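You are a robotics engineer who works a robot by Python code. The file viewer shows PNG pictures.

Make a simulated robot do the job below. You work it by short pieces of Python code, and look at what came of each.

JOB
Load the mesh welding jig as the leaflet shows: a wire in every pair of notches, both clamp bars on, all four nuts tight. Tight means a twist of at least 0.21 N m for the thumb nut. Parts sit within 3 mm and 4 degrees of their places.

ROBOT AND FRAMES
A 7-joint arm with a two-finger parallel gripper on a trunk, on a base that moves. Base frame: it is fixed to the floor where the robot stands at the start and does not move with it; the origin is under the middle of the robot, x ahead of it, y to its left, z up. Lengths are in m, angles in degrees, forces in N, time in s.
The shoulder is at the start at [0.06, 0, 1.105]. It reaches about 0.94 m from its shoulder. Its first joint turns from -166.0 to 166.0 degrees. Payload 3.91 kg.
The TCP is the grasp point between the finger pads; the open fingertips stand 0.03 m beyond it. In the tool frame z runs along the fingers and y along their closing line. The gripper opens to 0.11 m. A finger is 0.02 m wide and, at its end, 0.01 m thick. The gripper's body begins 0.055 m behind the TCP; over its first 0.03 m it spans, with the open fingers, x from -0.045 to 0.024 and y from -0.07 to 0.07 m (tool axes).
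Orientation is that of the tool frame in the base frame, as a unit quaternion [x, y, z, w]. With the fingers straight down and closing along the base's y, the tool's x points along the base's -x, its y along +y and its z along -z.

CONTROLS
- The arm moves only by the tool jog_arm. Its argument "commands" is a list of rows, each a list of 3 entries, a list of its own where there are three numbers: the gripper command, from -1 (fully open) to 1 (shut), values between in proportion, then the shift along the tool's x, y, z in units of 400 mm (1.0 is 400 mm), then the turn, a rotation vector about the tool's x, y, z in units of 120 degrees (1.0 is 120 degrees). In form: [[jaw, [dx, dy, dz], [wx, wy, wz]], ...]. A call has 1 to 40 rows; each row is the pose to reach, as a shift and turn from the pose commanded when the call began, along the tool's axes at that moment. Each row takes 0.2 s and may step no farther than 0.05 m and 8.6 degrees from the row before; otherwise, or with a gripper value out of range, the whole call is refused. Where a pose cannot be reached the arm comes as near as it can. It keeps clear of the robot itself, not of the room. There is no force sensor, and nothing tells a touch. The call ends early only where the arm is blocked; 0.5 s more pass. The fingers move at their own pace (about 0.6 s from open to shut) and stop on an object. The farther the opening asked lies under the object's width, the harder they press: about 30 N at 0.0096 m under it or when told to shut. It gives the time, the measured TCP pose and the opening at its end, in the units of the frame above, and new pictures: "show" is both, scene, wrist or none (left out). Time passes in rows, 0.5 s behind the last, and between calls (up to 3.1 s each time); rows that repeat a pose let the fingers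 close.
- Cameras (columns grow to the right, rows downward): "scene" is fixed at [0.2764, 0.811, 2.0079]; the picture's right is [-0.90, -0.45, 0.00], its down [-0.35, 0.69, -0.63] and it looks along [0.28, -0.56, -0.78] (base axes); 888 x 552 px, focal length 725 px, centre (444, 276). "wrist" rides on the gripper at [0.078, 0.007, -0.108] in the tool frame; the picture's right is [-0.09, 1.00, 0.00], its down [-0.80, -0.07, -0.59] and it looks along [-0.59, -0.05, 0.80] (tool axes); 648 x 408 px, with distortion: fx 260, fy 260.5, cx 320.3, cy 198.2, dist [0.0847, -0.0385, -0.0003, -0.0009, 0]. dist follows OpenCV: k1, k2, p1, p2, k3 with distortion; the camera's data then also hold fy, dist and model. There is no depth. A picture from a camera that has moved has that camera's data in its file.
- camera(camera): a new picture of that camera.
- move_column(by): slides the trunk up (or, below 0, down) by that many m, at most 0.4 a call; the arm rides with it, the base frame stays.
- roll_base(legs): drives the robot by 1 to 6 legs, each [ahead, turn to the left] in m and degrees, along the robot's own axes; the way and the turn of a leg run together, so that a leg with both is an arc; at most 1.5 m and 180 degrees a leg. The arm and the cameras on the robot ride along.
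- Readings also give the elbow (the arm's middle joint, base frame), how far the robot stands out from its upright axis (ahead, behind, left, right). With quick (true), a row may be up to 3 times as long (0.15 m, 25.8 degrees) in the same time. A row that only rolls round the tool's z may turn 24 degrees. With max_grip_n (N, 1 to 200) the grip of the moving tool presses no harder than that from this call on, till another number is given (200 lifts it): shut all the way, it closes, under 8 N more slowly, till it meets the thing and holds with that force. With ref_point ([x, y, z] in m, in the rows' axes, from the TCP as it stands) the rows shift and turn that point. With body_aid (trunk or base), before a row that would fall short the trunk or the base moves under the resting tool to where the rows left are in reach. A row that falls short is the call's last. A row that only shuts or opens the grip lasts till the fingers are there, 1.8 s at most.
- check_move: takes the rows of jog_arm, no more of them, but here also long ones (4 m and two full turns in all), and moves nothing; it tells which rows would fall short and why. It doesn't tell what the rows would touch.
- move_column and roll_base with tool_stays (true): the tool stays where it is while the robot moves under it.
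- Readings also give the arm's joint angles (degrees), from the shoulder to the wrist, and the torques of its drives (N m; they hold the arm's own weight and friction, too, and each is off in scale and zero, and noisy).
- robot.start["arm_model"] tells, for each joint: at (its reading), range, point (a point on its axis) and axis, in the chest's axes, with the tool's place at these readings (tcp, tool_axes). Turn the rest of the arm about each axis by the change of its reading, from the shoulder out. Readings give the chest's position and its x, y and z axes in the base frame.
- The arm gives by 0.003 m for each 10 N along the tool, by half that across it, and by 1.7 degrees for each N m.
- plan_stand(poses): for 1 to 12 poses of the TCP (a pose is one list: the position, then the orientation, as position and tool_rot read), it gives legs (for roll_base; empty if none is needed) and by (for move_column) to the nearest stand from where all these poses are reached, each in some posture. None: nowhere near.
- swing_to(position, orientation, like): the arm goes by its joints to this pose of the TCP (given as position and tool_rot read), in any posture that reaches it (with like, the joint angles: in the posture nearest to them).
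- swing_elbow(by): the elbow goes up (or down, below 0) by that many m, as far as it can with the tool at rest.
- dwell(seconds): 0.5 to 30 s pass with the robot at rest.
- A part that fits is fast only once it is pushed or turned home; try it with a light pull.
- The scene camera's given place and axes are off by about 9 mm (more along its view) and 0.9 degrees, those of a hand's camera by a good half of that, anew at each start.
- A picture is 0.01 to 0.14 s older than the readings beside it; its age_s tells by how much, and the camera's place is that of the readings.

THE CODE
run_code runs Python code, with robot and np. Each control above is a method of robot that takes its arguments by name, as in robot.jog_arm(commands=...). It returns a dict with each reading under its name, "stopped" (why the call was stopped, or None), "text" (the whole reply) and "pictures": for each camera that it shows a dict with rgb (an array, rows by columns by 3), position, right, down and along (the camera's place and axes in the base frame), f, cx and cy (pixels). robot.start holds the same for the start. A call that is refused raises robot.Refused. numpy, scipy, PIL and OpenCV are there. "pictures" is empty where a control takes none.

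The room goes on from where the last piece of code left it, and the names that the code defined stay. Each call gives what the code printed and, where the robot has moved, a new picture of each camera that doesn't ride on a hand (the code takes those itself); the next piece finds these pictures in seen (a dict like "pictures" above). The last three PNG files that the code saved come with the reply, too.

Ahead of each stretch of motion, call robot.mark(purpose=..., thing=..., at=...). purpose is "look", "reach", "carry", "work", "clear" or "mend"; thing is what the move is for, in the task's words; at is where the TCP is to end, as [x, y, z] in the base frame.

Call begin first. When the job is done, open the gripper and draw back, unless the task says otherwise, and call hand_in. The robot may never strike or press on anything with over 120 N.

Request:
begin()

```text
The code runs in /workdir/runs/start0.
t: 0.0
position: [0.32, -0.2594, 1.0822]
tool_rot: [0.001, 1.0, 0.0, 0.0]
grip_width: 0.1101
joint angles: [52.7, 5.3, 8.1, 124.0, -1.0, 50.7, -44.1]
joint torques: [0.73, -9.01, -1.15, -6.76, -0.14, 0.17, -0.15]
elbow: [0.1086, -0.0565, 1.479]
trunk travel left (down, up): [-0.55, 0.06]
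robot x, y, heading: [-0.0023, 0.0007, 0.1]
stands out: [0.378, 0.25, 0.258, 0.33]
chest position: [0.0, 0.0002, 1.1055]
chest axes: [[1.0, 0.0, 0.0], [0.0, 1.0, 0.0], [0.0, 0.0, 1.0]]
at 0 s; pictures: scene
```

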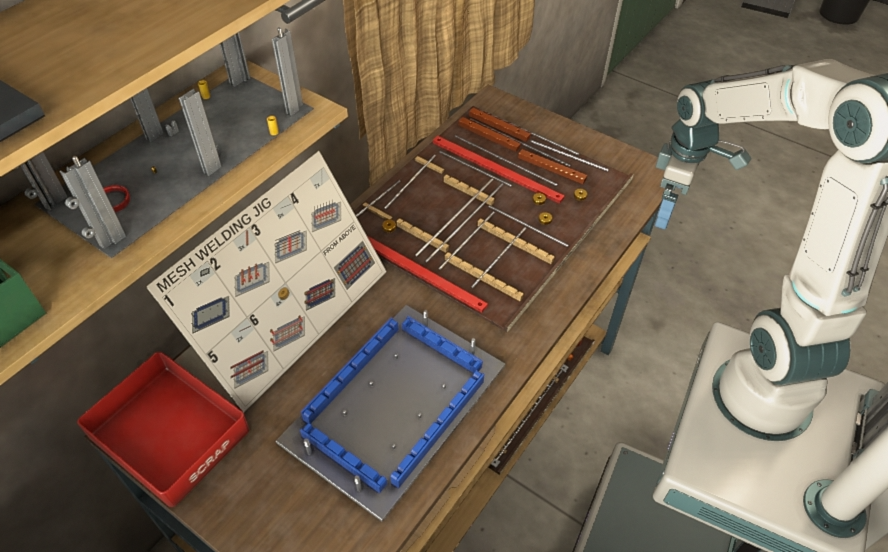

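```python
from PIL import Image
import cv2, json
print(robot.start.keys())
for k,v in robot.start.items():
    if k!='pictures': print(k,v)
p=robot.start['pictures']
print(p.keys())
s=robot.camera(camera='scene')
print(s['text'])
S=s['pictures']['scene']
print({k:v for k,v in S.items() if k!='rgb'})
w=robot.camera(camera='wrist')
W=w['pictures']['wrist']
print({k:v for k,v in W.items() if k!='rgb'})
def crop(img,x0,y0,x1,y1,sc,name):
    im=Image.fromarray(img).crop((x0,y0,x1,y1)).resize((int((x1-x0)*sc),int((y1-y0)*sc)),Image.LANCZOS); im.save(name)
crop(S['rgb'],140,140,400,420,4.5,'a.png')
crop(S['rgb'],345,80,645,340,4.5,'b.png')
Image.fromarray(W['rgb']).save('w.png')
```

```text
dict_keys(['stopped', 'text', 't', 'position', 'tool_rot', 'grip_width', 'joint angles', 'joint torques', 'elbow', 'trunk travel left (down, up)', 'robot x, y, heading', 'stands out', 'chest position', 'chest axes', 'pictures', 'arm_model'])
stopped None
text t: 0.0
position: [0.32, -0.2594, 1.0822]
tool_rot: [0.001, 1.0, 0.0, 0.0]
grip_width: 0.1101
joint angles: [52.7, 5.3, 8.1, 124.0, -1.0, 50.7, -44.1]
joint torques: [0.73, -9.01, -1.15, -6.76, -0.14, 0.17, -0.15]
elbow: [0.1086, -0.0565, 1.479]
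trunk travel left (down, up): [-0.55, 0.06]
robot x, y, heading: [-0.0023, 0.0007, 0.1]
stands out: [0.378, 0.25, 0.258, 0.33]
chest position: [0.0, 0.0002, 1.1055]
chest axes: [[1.0, 0.0, 0.0], [0.0, 1.0, 0.0], [0.0, 0.0, 1.0]]
t 0.0
position [0.32, -0.2594, 1.0822]
tool_rot [0.001, 1.0, 0.0, 0.0]
grip_width 0.1101
joint angles [52.7, 5.3, 8.1, 124.0, -1.0, 50.7, -44.1]
joint torques [0.73, -9.01, -1.15, -6.76, -0.14, 0.17, -0.15]
elbow [0.1086, -0.0565, 1.479]
trunk travel left (down, up) [-0.55, 0.06]
robot x, y, heading [-0.0023, 0.0007, 0.1]
stands out [0.378, 0.25, 0.258, 0.33]
chest position [0.0, 0.0002, 1.1055]
chest axes [[1.0, 0.0, 0.0], [0.0, 1.0, 0.0], [0.0, 0.0, 1.0]]
arm_model {'at': [52.74, 5.3, 8.05, 124.03, -0.96, 50.73, -44.11], 'range': [[-164.0, 164.0], [-84.0, 118.0], [-147.0, 147.0], [2.0, 147.0], [-164.0, 164.0], [-115.0, 115.0], [-172.0, 172.0]], 'point': [[0.06, 0.0, -0.1599], [0.06, 0.0, 0.0001], [0.0664, -0.0084, 0.1136], [0.108, -0.0544, 0.375], [0.187, -0.1319, 0.3333], [0.3193, -0.2601, 0.1827], [0.3192, -0.2601, 0.1127]], 'axis': [[0.0, 0.0, -1.0], [0.7959, 0.6054, 0.0], [0.0559, -0.0735, 0.9957], [0.7036, 0.7104, 0.0129], [0.5558, -0.5389, -0.633], [0.6962, 0.7179, 0.0], [-0.0001, 0.0001, -1.0]], 'slides': [False, False, False, False, False, False, False], 'tcp': [0.3192, -0.2601, -0.0223], 'tool_axes': [[-1.0, 0.0001, 0.0001], [0.0001, 1.0, 0.0001], [-0.0001, 0.0001, -1.0]]}
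dict_keys(['scene', 'wrist'])
taken
{'position': array([0.2764, 0.811 , 2.0079]), 'right': array([-0.895, -0.446,  0.   ]), 'down': array([-0.3459,  0.6942, -0.6312]), 'along': array([ 0.2815, -0.5649, -0.7756]), 'f': 725.0, 'cx': 444.0, 'cy': 276.0, 'age_s': 0.098}
{'position': array([ 0.2427, -0.2524,  1.1908]), 'right': array([ 8.700e-02,  9.962e-01, -6.000e-04]), 'down': array([ 0.8009, -0.0696,  0.5946]), 'along': array([ 0.5923, -0.0522, -0.804 ]), 'f': 260.0, 'cx': 320.3, 'cy': 198.2, 'fy': 260.5, 'dist': array([ 0.0847, -0.0385, -0.0003, -0.0009,  0.    ]), 'model': 'radial', 'age_s': 0.084}
at 0 s; pictures: a.png, b.png, w.png
```

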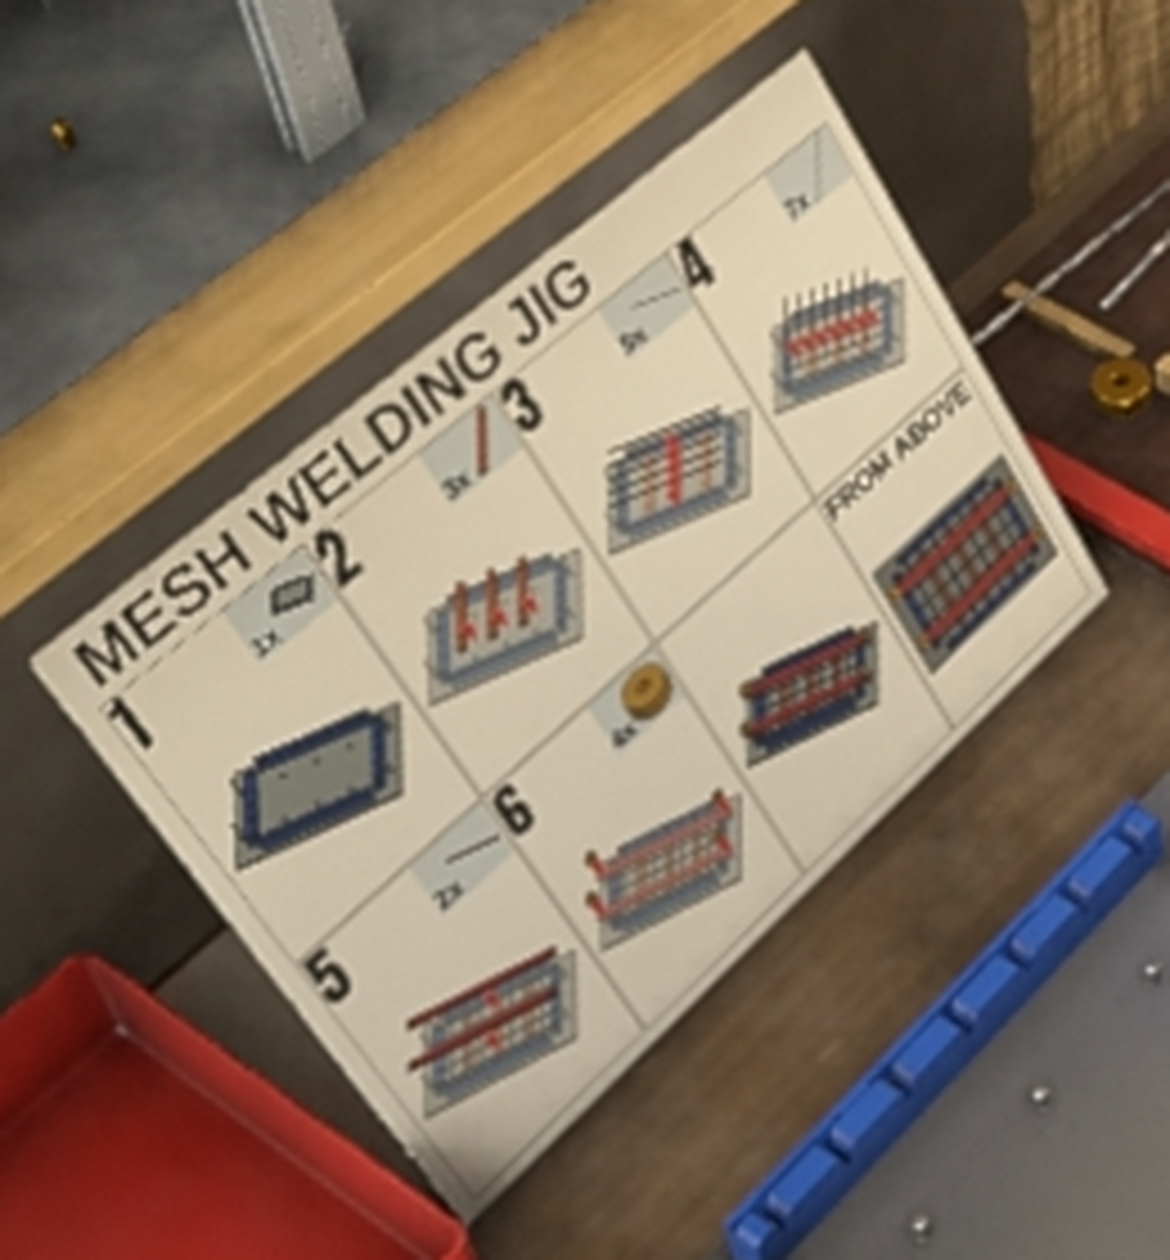

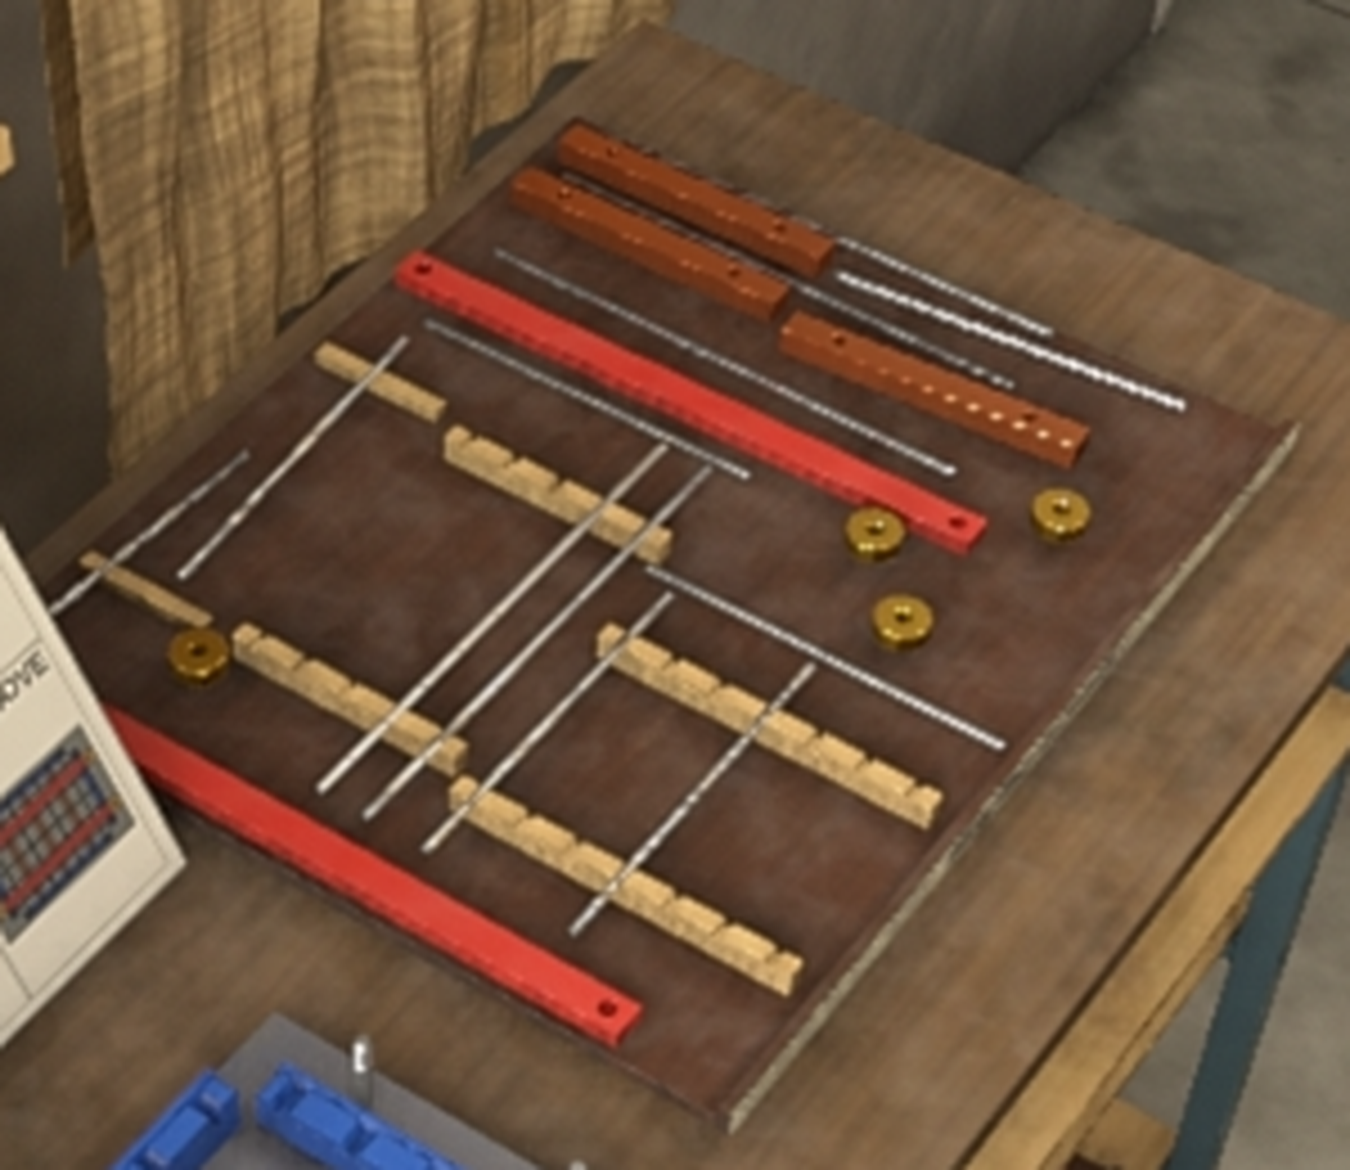

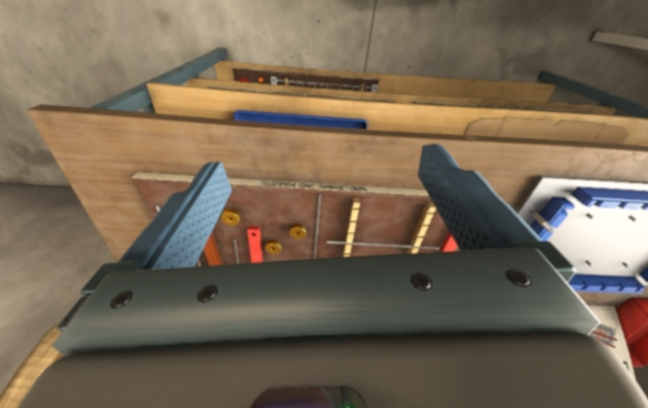

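```python
imgs=[robot.camera(camera='scene')['pictures']['scene']['rgb'].astype(float) for i in range(8)]
S0=np.mean(imgs,0).round().astype(np.uint8)
print(np.std(imgs,0).mean())
Image.fromarray(S0).save('S0.png')
crop(S0,265,295,515,530,5,'a.png')
src=np.float32([[147,286],[319,151],[386.5,272],[244.5,410]])
dst=np.float32([[0,0],[1500,0],[1500,1000],[0,1000]])
H=cv2.getPerspectiveTransform(src,dst)
Image.fromarray(cv2.warpPerspective(S0,H,(1500,1000),flags=cv2.INTER_CUBIC)).save('b.png')
crop(W['rgb'],100,130,648,330,2.8,'w.png')
```

```text
0.6906951451312131
at 0 s; pictures: a.png, b.png, w.png
```

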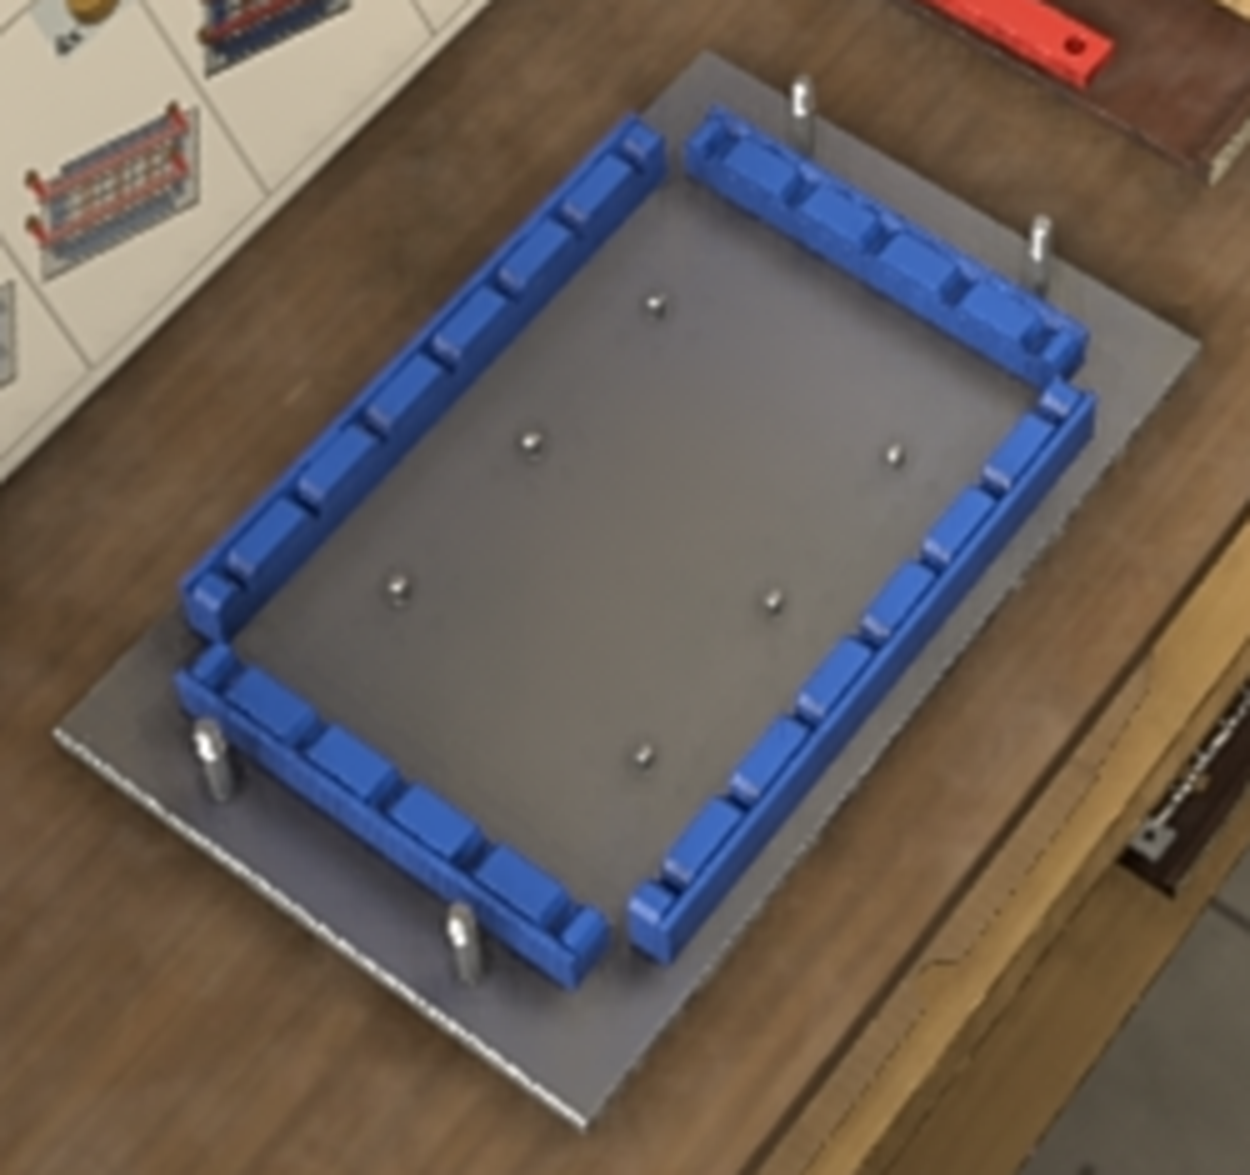

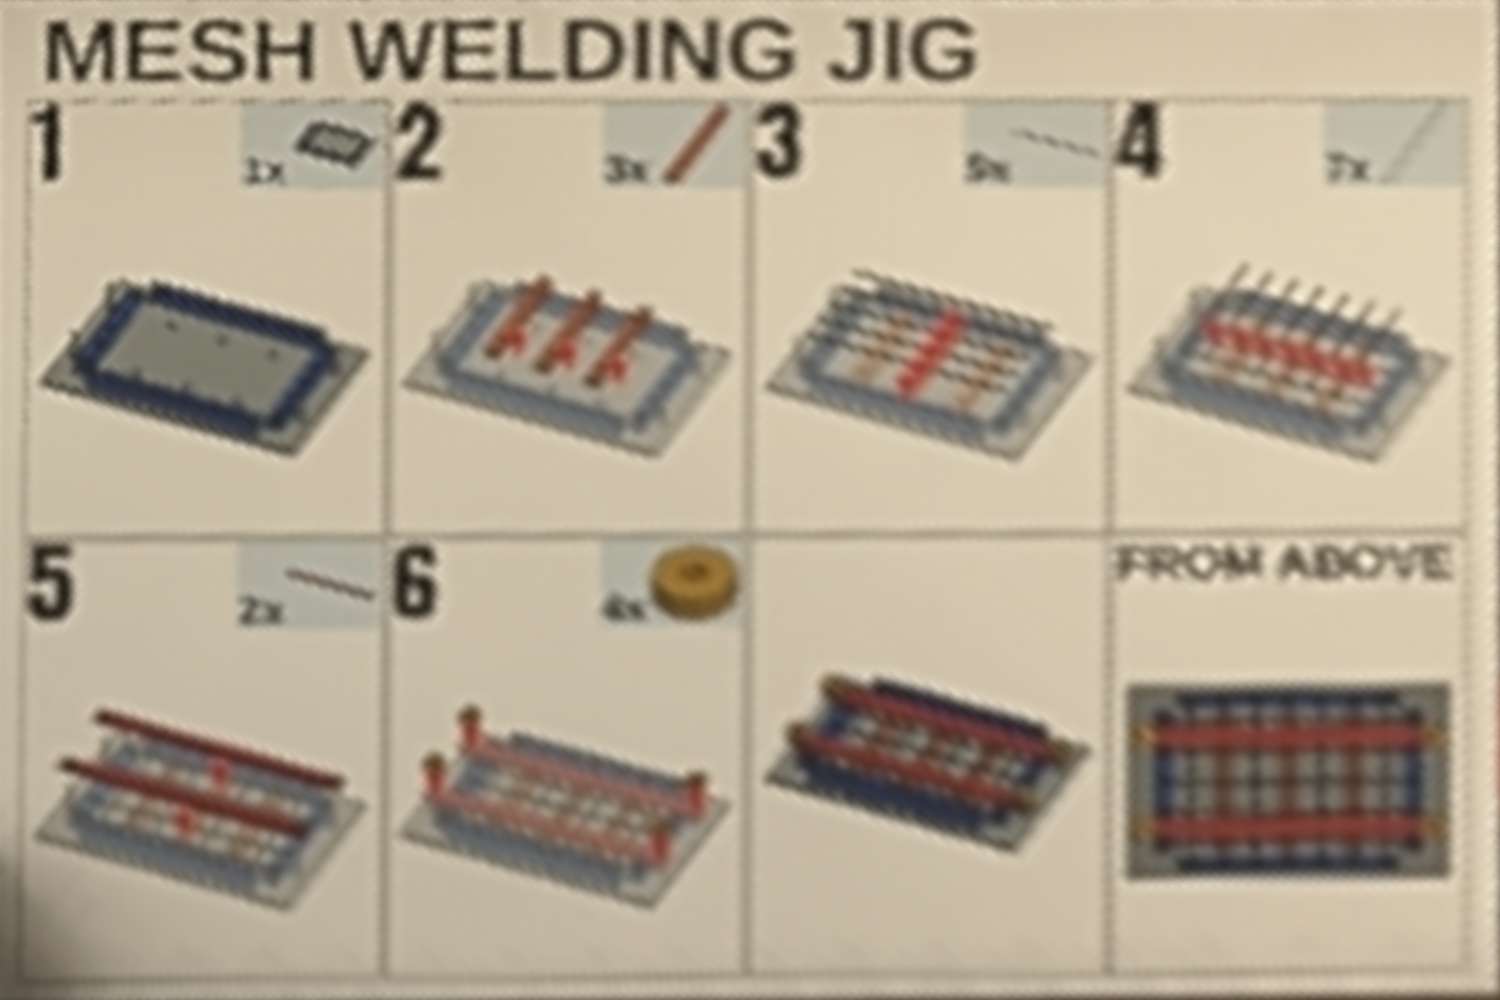

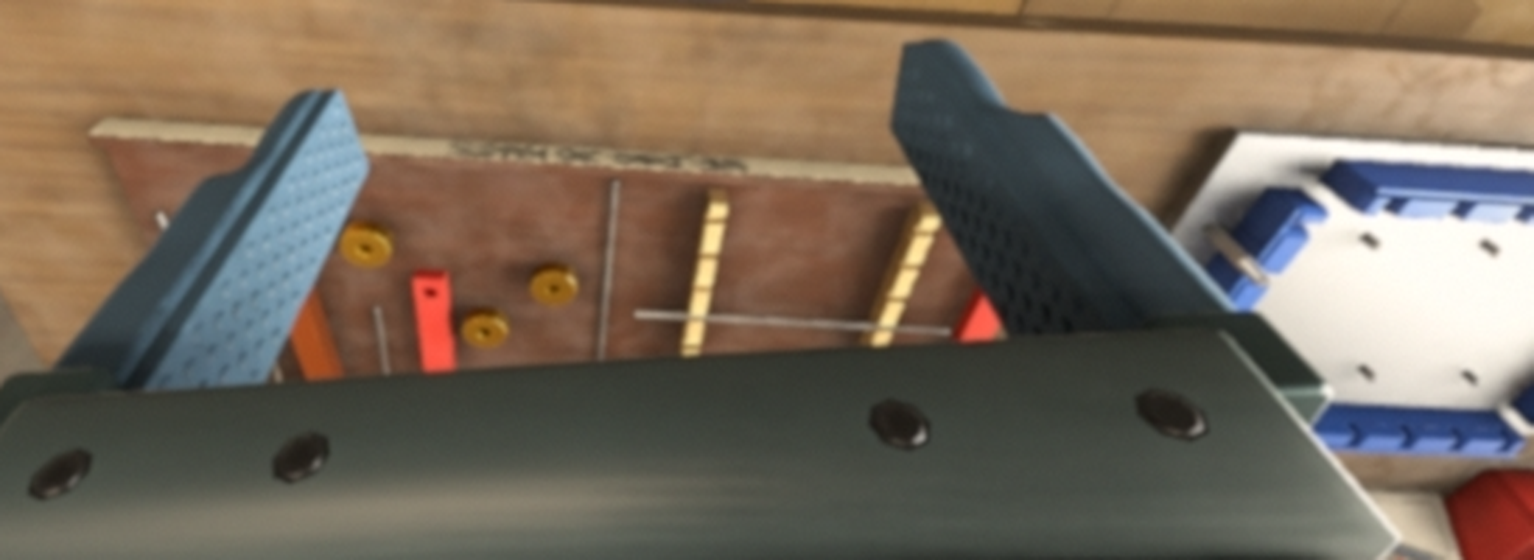

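```python
from scipy.spatial.transform import Rotation as Rot
from scipy.optimize import least_squares
np.set_printoptions(precision=4,suppress=True,linewidth=150)
def camR(c):
    M=np.array([c['right'],c['down'],c['along']]).T
    u,_,vt=np.linalg.svd(M); return u@vt
def K_(c): return np.array([[c['f'],0,c['cx']],[0,c.get('fy',c['f']),c['cy']],[0,0,1.]])
def ray(c,uv):
    d=np.array(c.get('dist',np.zeros(5)),float)
    n=cv2.undistortPointsIter(np.array(uv,float).reshape(-1,1,2),K_(c),d,None,None,(3,50,1e-10)).reshape(-1,2)
    r=np.c_[n,np.ones(len(n))]@camR(c).T
    r/=np.linalg.norm(r,axis=1,keepdims=True)
    return r[0] if np.ndim(uv)==1 else r
def proj(c,P):
    P=np.array(P,float); Q=(P.reshape(-1,3)-c['position'])@camR(c)
    x=Q[:,0]/Q[:,2]; y=Q[:,1]/Q[:,2]
    k1,k2,p1,p2,k3=c.get('dist',np.zeros(5))
    r2=x*x+y*y; f=1+k1*r2+k2*r2*r2+k3*r2**3
    xd=x*f+2*p1*x*y+p2*(r2+2*x*x); yd=y*f+p1*(r2+2*y*y)+2*p2*x*y
    o=np.c_[c['f']*xd+c['cx'],c.get('fy',c['f'])*yd+c['cy']]
    return o[0] if P.ndim==1 else o
def onz(c,uv,z):
    r=ray(c,uv); p=np.array(c['position'])
    if r.ndim==1: return p+r*(z-p[2])/r[2]
    return p+r*((z-p[2])/r[:,2])[:,None]
def tri(obs):
    A=np.zeros((3,3));b=np.zeros(3)
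    for c,uv in obs:
        r=ray(c,uv); M=np.eye(3)-np.outer(r,r); A+=M; b+=M@c['position']
    P=np.linalg.solve(A,b)
    return P,[np.round(proj(c,P)-uv,1) for c,uv in obs]
b=lambda x,y:(345+x/4.5,80+y/4.5)
a=lambda x,y:(265+x/5,295+y/5)
w_=lambda x,y:(100+x/2.8,130+y/2.8)
pairs={'nutA':(b(1060,509),w_(365,247)),'nutB':(b(875,528),w_(485,331)),'nutC':(b(902,617),w_(553,287)),
'redhole':(b(957,523),w_(431,293)),'w6end':(b(1003,745),w_(616,182)),'w10a':(b(812,665),w_(636,314)),'w10b':(b(573,933),w_(950,332)),
'boardc':(b(1297,424),w_(91,134)),'platec':(a(1200,345),w_(1238,133)),'pin1':(a(895,455),w_(1371,242)),'pin2':(a(773,600),w_(1491,248)),'pin4':(a(655,302),w_(1367,374)),'pin5':(a(531,441),w_(1470,378))}
for k,(s_,ww) in pairs.items(): print(k,tri([(S,s_),(W,ww)]))
```

```text
nutA (array([ 0.5425, -0.4411,  0.8121]), [array([-0.7, -4.7]), array([ 3.6, -5. ])])
nutB (array([ 0.621 , -0.3751,  0.8211]), [array([-0.7, -4.5]), array([ 3. , -4.5])])
nutC (array([ 0.586 , -0.3225,  0.8182]), [array([-1.1, -4. ]), array([ 2.4, -4.3])])
redhole (array([ 0.5872, -0.4072,  0.8127]), [array([-0.7, -4.9]), array([ 3.5, -5. ])])
w6end (array([ 0.5126, -0.2738,  0.8033]), [array([-1.5, -3. ]), array([ 1.6, -3.8])])
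w10a (array([ 0.6128, -0.2671,  0.8227]), [array([-1.2, -3.9]), array([ 2.1, -4.2])])
w10b (array([ 0.6435, -0.0515,  0.8299]), [array([-1.3, -2.8]), array([ 1.3, -3. ])])
boardc (array([ 0.4531, -0.5838,  0.7938]), [array([-0.2, -5.4]), array([ 6.3, -5.6])])
platec (array([0.5065, 0.0868, 0.8175]), [array([-0.3, -0.3]), array([ 0.2, -0.5])])
pin1 (array([0.5876, 0.1884, 0.829 ]), [array([-0.5, -0.6]), array([ 0.4, -0.8])])
pin2 (array([0.5986, 0.2639, 0.8313]), [array([-0.1, -0.1]), array([ 0.1, -0.2])])
pin4 (array([0.6781, 0.196 , 0.8681]), [array([2.1, 3.4]), array([-1.6,  3.7])])
pin5 (array([0.6896, 0.2674, 0.8673]), [array([2.2, 3.5]), array([-1.7,  3.7])])
at 0 s; pictures: none, as the robot has not moved
```

```python
from PIL import ImageDraw
def topview(c,img,z,x0,x1,y0,y1,res,name=None,grid=0.05):
    # picture up = +x, right = -y
    xs=np.arange(x1,x0,-res); ys=np.arange(y1,y0,-res)
    Y,X=np.meshgrid(ys,xs)
    P=np.c_[X.ravel(),Y.ravel(),np.full(X.size,z)]
    uv=proj(c,P).astype(np.float32)
    behind=((P-c['position'])@camR(c))[:,2]<0.01
    uv[behind]=-100
    o=cv2.remap(img,uv[:,0].reshape(X.shape),uv[:,1].reshape(X.shape),cv2.INTER_CUBIC)
    im=Image.fromarray(o); d=ImageDraw.Draw(im)
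    if grid:
        for gx in np.arange(np.ceil(x0/grid)*grid,x1,grid):
            r=(x1-gx)/res; d.line([(0,r),(12,r)],fill=(0,255,0)); d.text((14,r-5),'%.2f'%gx,fill=(0,255,0))
            for gy in np.arange(np.ceil(y0/grid)*grid,y1,grid):
                cc=(y1-gy)/res; d.line([(cc-2,r),(cc+2,r)],fill=(0,255,0)); d.line([(cc,r-2),(cc,r+2)],fill=(0,255,0))
        for gy in np.arange(np.ceil(y0/grid)*grid,y1,grid):
            cc=(y1-gy)/res; d.line([(cc,0),(cc,12)],fill=(0,255,0)); d.text((cc-12,14),'%.2f'%gy,fill=(0,255,0))
    if name: im.save(name)
    return im
topview(S,S0,0.815,0.33,1.1,-0.72,0.7,0.0009,'a.png')
topview(S,S0,0.815,0.42,1.0,-0.65,0.05,0.0005,'b.png')
```

```text
at 0 s; pictures: a.png, b.png
```

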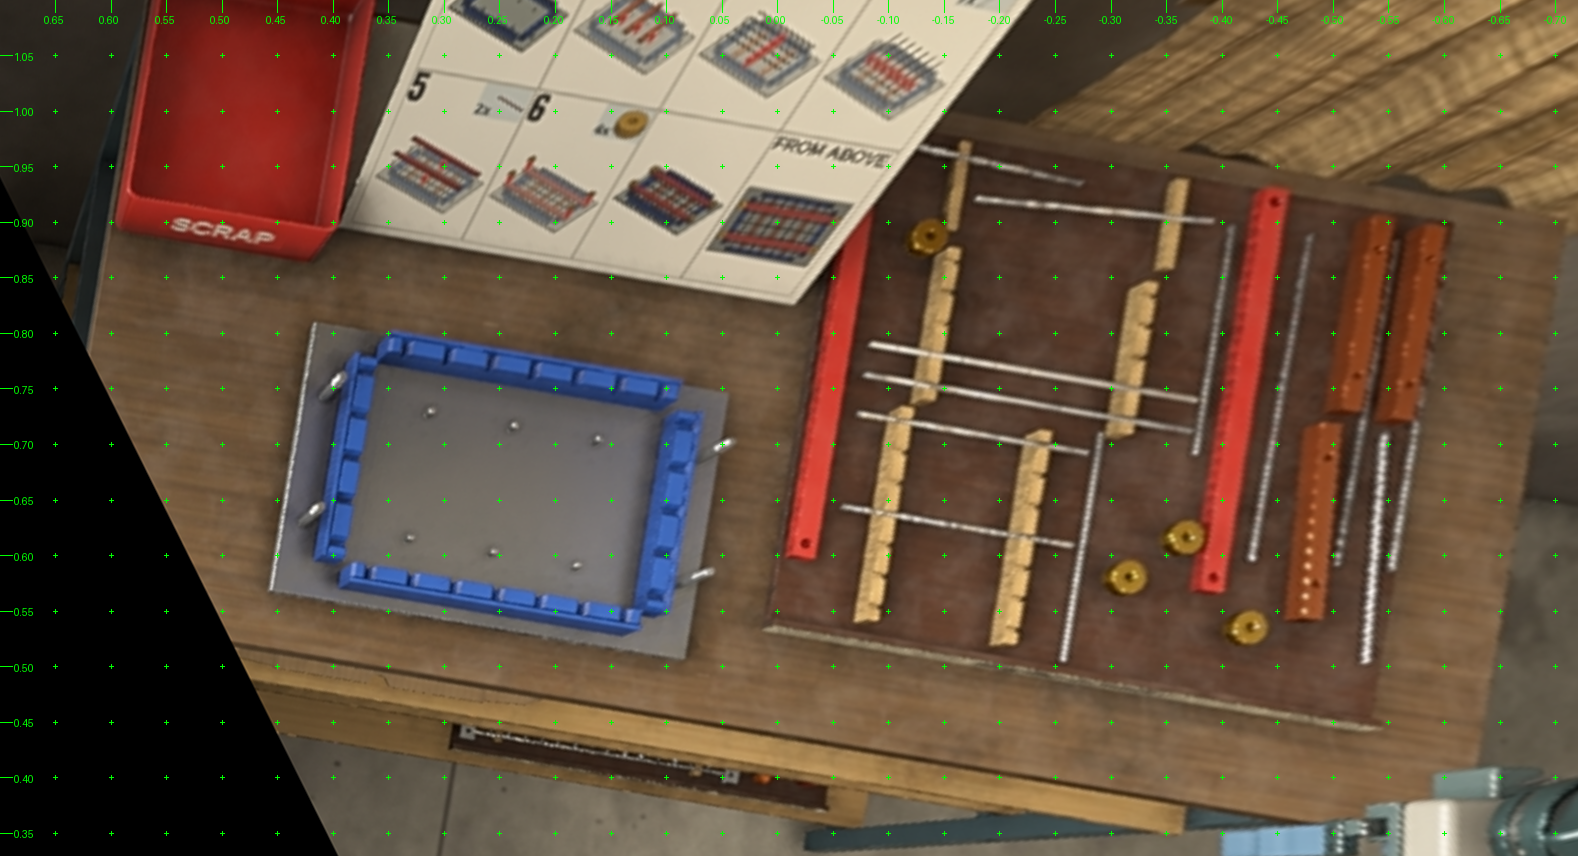

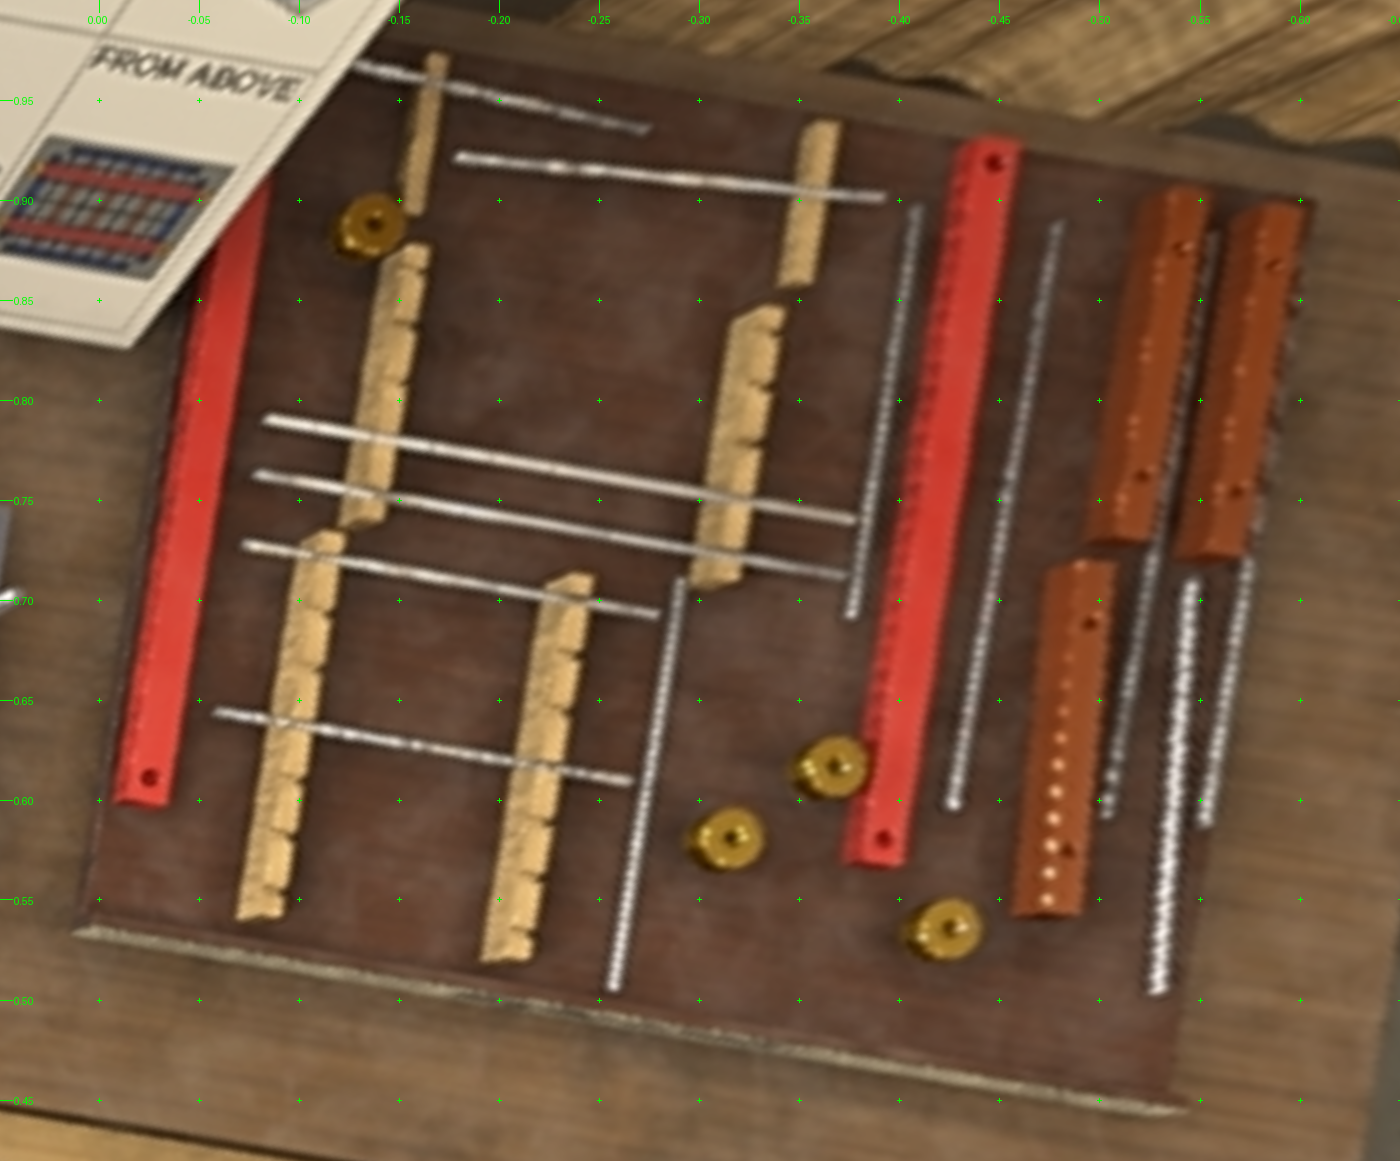

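```python
for z in (0.2,0.3,0.4): print('base corner',z,onz(S,(617,443),z), onz(S,(575,550),z), onz(S,(665,461),z))
for z in (0.8,0.85,0.9,0.95): print('trunk',z,onz(S,(715,323),z),onz(S,(653,497),z))
for z in (1.1,1.2,1.3,1.4): print('shelf',z,onz(S,(347,110),z),onz(S,(252,63),z),onz(S,(0,365),z))
for z in (1.4,1.5,1.6): print('shelf2',z,onz(S,(285,0),z),onz(S,(0,165),z))
print('table',onz(S,(487,86),0.8),onz(S,(660,158),0.8),onz(S,(400,552),0.8), onz(W,(30,108),0.8), onz(W,(640,147),0.8))
def qdown(yaw):  # yaw 0: closing along base y, tool x along -x
    return (Rot.from_euler('z',yaw,degrees=True)*Rot.from_quat([0,1,0,0])).as_quat()
poses=[[0.81,-0.58,0.86,*qdown(-9)],[0.955,-0.16,0.85,*qdown(81)],[0.74,0.41,0.88,*qdown(0)],[0.62,0.43,0.88,*qdown(0)],[0.91,-0.28,0.85,*qdown(81)],[0.53,-0.42,0.85,*qdown(0)]]
r=robot.plan_stand(poses=[list(map(float,p)) for p in poses]); print(r['text'])
crop(S0,540,40,888,552,2.5,'a.png')
crop(W['rgb'],0,0,648,204,2.4,'b.png')
```

```text
base corner 0.2 [ 0.2534 -0.193   0.2   ] [0.2569 0.128  0.2   ] [ 0.1228 -0.1999  0.2   ]
base corner 0.3 [ 0.2546 -0.1374  0.3   ] [0.258  0.1657 0.3   ] [ 0.1313 -0.144   0.3   ]
base corner 0.4 [ 0.2559 -0.0819  0.4   ] [0.2591 0.2035 0.4   ] [ 0.1398 -0.0881  0.4   ]
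trunk 0.8 [ 0.1648 -0.2047  0.8   ] [0.1742 0.2097 0.8   ]
trunk 0.85 [ 0.1694 -0.1627  0.85  ] [0.1784 0.2346 0.85  ]
trunk 0.9 [ 0.174  -0.1206  0.9   ] [0.1826 0.2595 0.9   ]
trunk 0.95 [ 0.1786 -0.0786  0.95  ] [0.1868 0.2844 0.95  ]
shelf 1.1 [ 0.9676 -0.1445  1.1   ] [ 1.2304 -0.1901  1.1   ] [1.1141 0.5912 1.1   ]
shelf 1.2 [ 0.8915 -0.0393  1.2   ] [ 1.1254 -0.0799  1.2   ] [1.0219 0.6154 1.2   ]
shelf 1.3 [0.8153 0.066  1.3   ] [1.0203 0.0304 1.3   ] [0.9296 0.6396 1.3   ]
shelf 1.4 [0.7392 0.1712 1.4   ] [0.9152 0.1407 1.4   ] [0.8373 0.6638 1.4   ]
shelf2 1.4 [ 0.9685 -0.0195  1.4   ] [1.0666 0.4546 1.4   ]
shelf2 1.5 [0.8547 0.1171 1.5   ] [0.9366 0.5132 1.5   ]
shelf2 1.6 [0.7408 0.2537 1.6   ] [0.8066 0.5718 1.6   ]
table [ 0.908  -0.7198  0.8   ] [ 0.4041 -0.6445  0.8   ] [0.5191 0.4857 0.8   ] [ 0.3347 -0.6784  0.8   ] [0.4747 0.2334 0.8   ]
legs: None
by: None
at 0 s; pictures: scene, a.png, b.png
```

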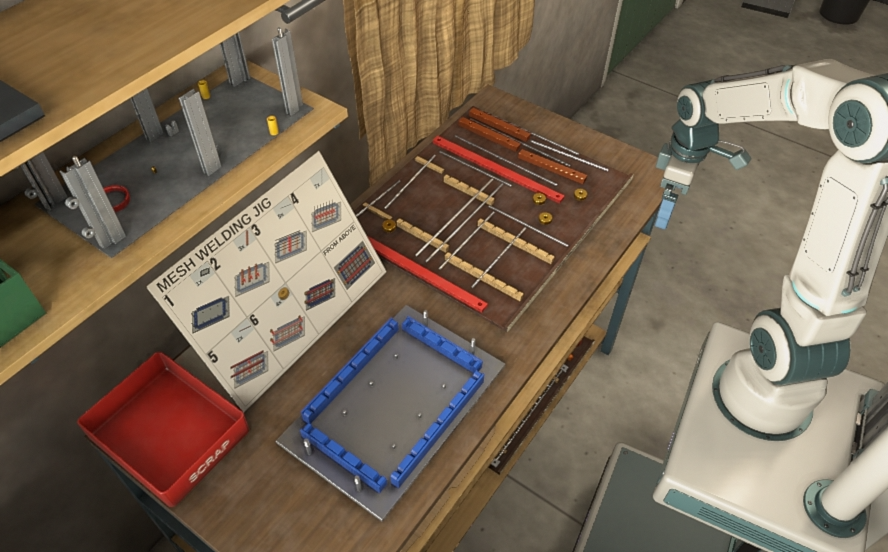

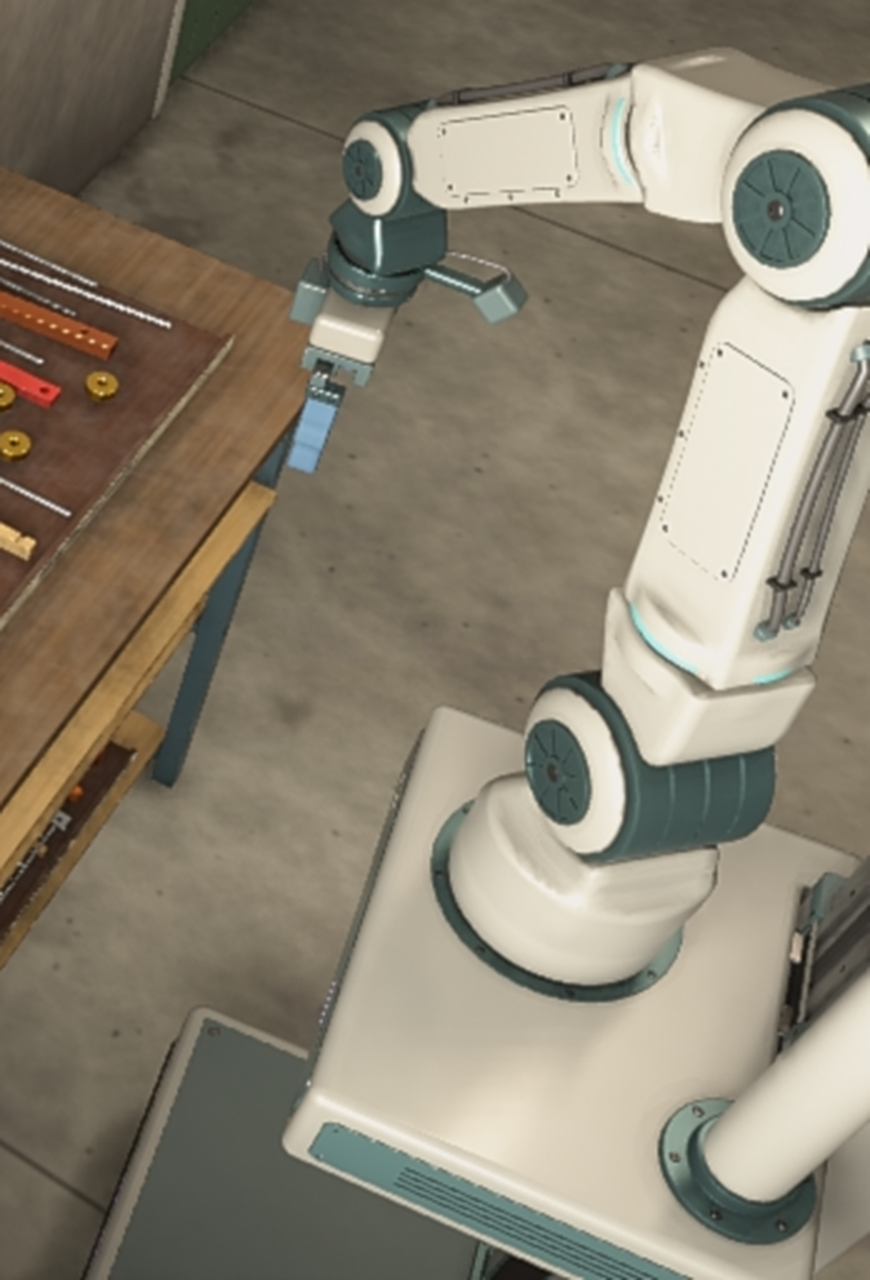

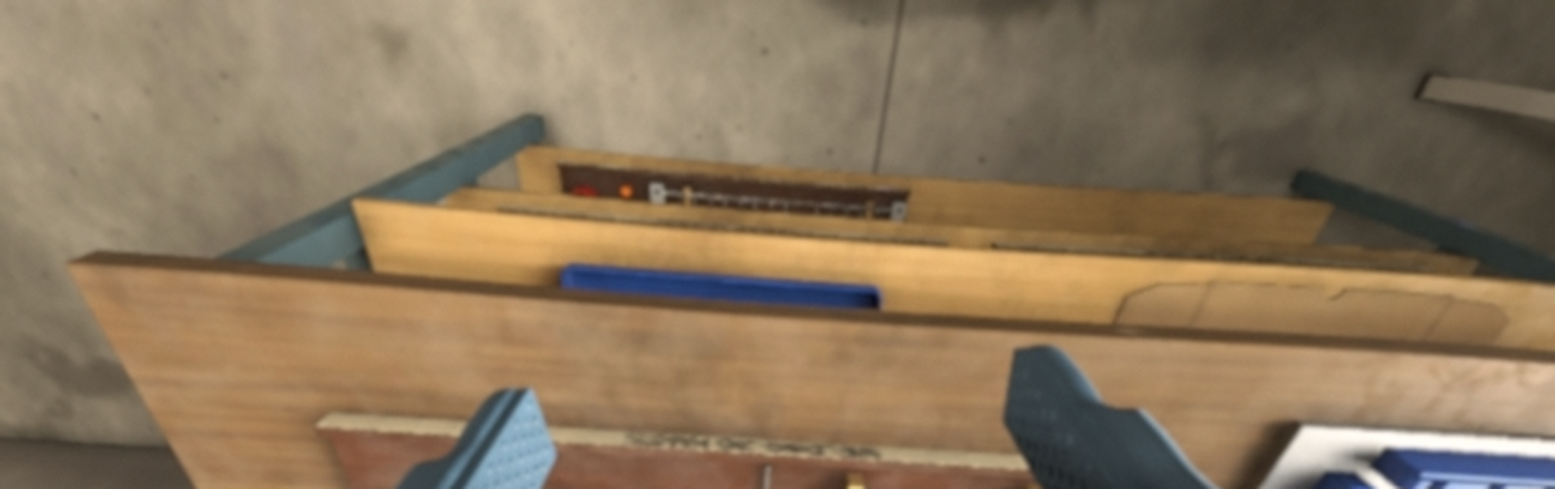

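```python
AM=robot.start['arm_model']
q0=np.array(AM['at']); PT=np.array(AM['point']); AX=np.array(AM['axis']); AX/=np.linalg.norm(AX,axis=1,keepdims=True)
RNG=np.array(AM['range'])
def fk(q,allp=False):
    R=np.eye(3); t=np.zeros(3); pts=[]
    for i in range(7):
        pts.append(R@PT[i]+t)
        Ri=Rot.from_rotvec(AX[i]*np.radians(q[i]-q0[i])).as_matrix()
        t=R@(PT[i]-Ri@PT[i])+t; R=R@Ri
    p=R@np.array(AM['tcp'])+t; Rt=R@np.array(AM['tool_axes']).T
    return (p,Rt,np.array(pts)) if allp else (p,Rt)
for e in (2,5,10,15,20,25,30,40,50):
    p,Rt,pts=fk([0,0,0,e,0,0,0],True); print(e,np.linalg.norm(pts[5]-pts[1]),pts[3],pts[5],p)
Wm=np.mean([robot.camera(camera='wrist')['pictures']['wrist']['rgb'].astype(float) for i in range(6)],0).round().astype(np.uint8)
Rt0=Rot.from_quat(robot.start['tool_rot']).as_matrix(); p0=np.array(robot.start['position'])
print('cam in tool',Rt0.T@(W['position']-p0)); print((Rt0.T@camR(W)).T)
def overlay(img,box,sc,pts=(),lines=(),name=None,col=(255,0,0)):
    x0,y0,x1,y1=box
    M=np.array([[sc,0,(0.5-x0)*sc-0.5],[0,sc,(0.5-y0)*sc-0.5]])
    im=Image.fromarray(cv2.warpAffine(img,M,(int((x1-x0)*sc),int((y1-y0)*sc)),flags=cv2.INTER_CUBIC)); d=ImageDraw.Draw(im)
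    f=lambda p:((p[0]+0.5-x0)*sc-0.5,(p[1]+0.5-y0)*sc-0.5)
    for p in pts:
        x,y=f(p); d.line([(x-4,y),(x+4,y)],fill=col); d.line([(x,y-4),(x,y+4)],fill=col)
    for l in lines: d.line([f(p) for p in l],fill=col)
    st=10 if sc>=4 else (20 if sc>=2 else 50)
    for gx in range(int(np.ceil(x0/st)*st),int(x1),st):
        x,_=f((gx,0)); d.line([(x,0),(x,8)],fill=(0,255,0)); d.text((x-8,9),str(gx),fill=(0,255,0))
    for gy in range(int(np.ceil(y0/st)*st),int(y1),st):
        _,y=f((0,gy)); d.line([(0,y),(8,y)],fill=(0,255,0)); d.text((10,y-5),str(gy),fill=(0,255,0))
    if name: im.save(name)
    return im
L=[]
for sy in (-1,1):
    P=np.array([[0.01,sy*0.055,-0.04],[0.01,sy*0.055,0.03],[-0.01,sy*0.055,0.03],[-0.01,sy*0.055,-0.04]])
    L.append(proj(W,P@Rt0.T+p0))
    P=np.array([[0.01,sy*0.055,0.03],[0.01,sy*0.065,0.03],[0.01,sy*0.065,0.01]])
    L.append(proj(W,P@Rt0.T+p0))
overlay(Wm,(110,140,250,280),8,lines=L,name='a.png'); overlay(Wm,(400,130,550,270),8,lines=L,name='b.png')
```

```text
2 0.7312029801021133 [ 0.0978 -0.      0.3801] [0.0722 0.0001 0.7312] [ 0.0794 -0.      0.9361]
5 0.7325986496333644 [ 0.0978 -0.      0.3801] [0.0906 0.0001 0.7321] [ 0.1086 -0.      0.9363]
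10 0.7338105528925525 [ 0.0978 -0.      0.3801] [0.1213 0.0001 0.7313] [ 0.157  -0.      0.9332]
15 0.7336279121034798 [ 0.0978 -0.      0.3801] [0.1519 0.0001 0.728 ] [ 0.205 -0.     0.926]
20 0.732051076658193 [ 0.0978 -0.      0.3801] [0.182  0.0001 0.7219] [ 0.2521 -0.      0.9145]
25 0.7290830631165844 [ 0.0978 -0.      0.3801] [0.2114 0.     0.7133] [ 0.2981 -0.      0.899 ]
30 0.7247295497801812 [ 0.0978 -0.      0.3801] [0.24   0.     0.7021] [ 0.3426 -0.      0.8796]
40 0.7119019797097522 [ 0.0978 -0.      0.3801] [0.2938 0.     0.6725] [ 0.4256 -0.      0.8295]
50 0.6936665224724059 [ 0.0978 -0.      0.3801] [0.3416 0.     0.634 ] [ 0.4987 -0.      0.7658]
cam in tool [ 0.0773  0.0068 -0.1086]
[[-0.085   0.9964  0.0006]
 [-0.8011 -0.068  -0.5946]
 [-0.5924 -0.051   0.804 ]]
at 0 s; pictures: a.png, b.png
```

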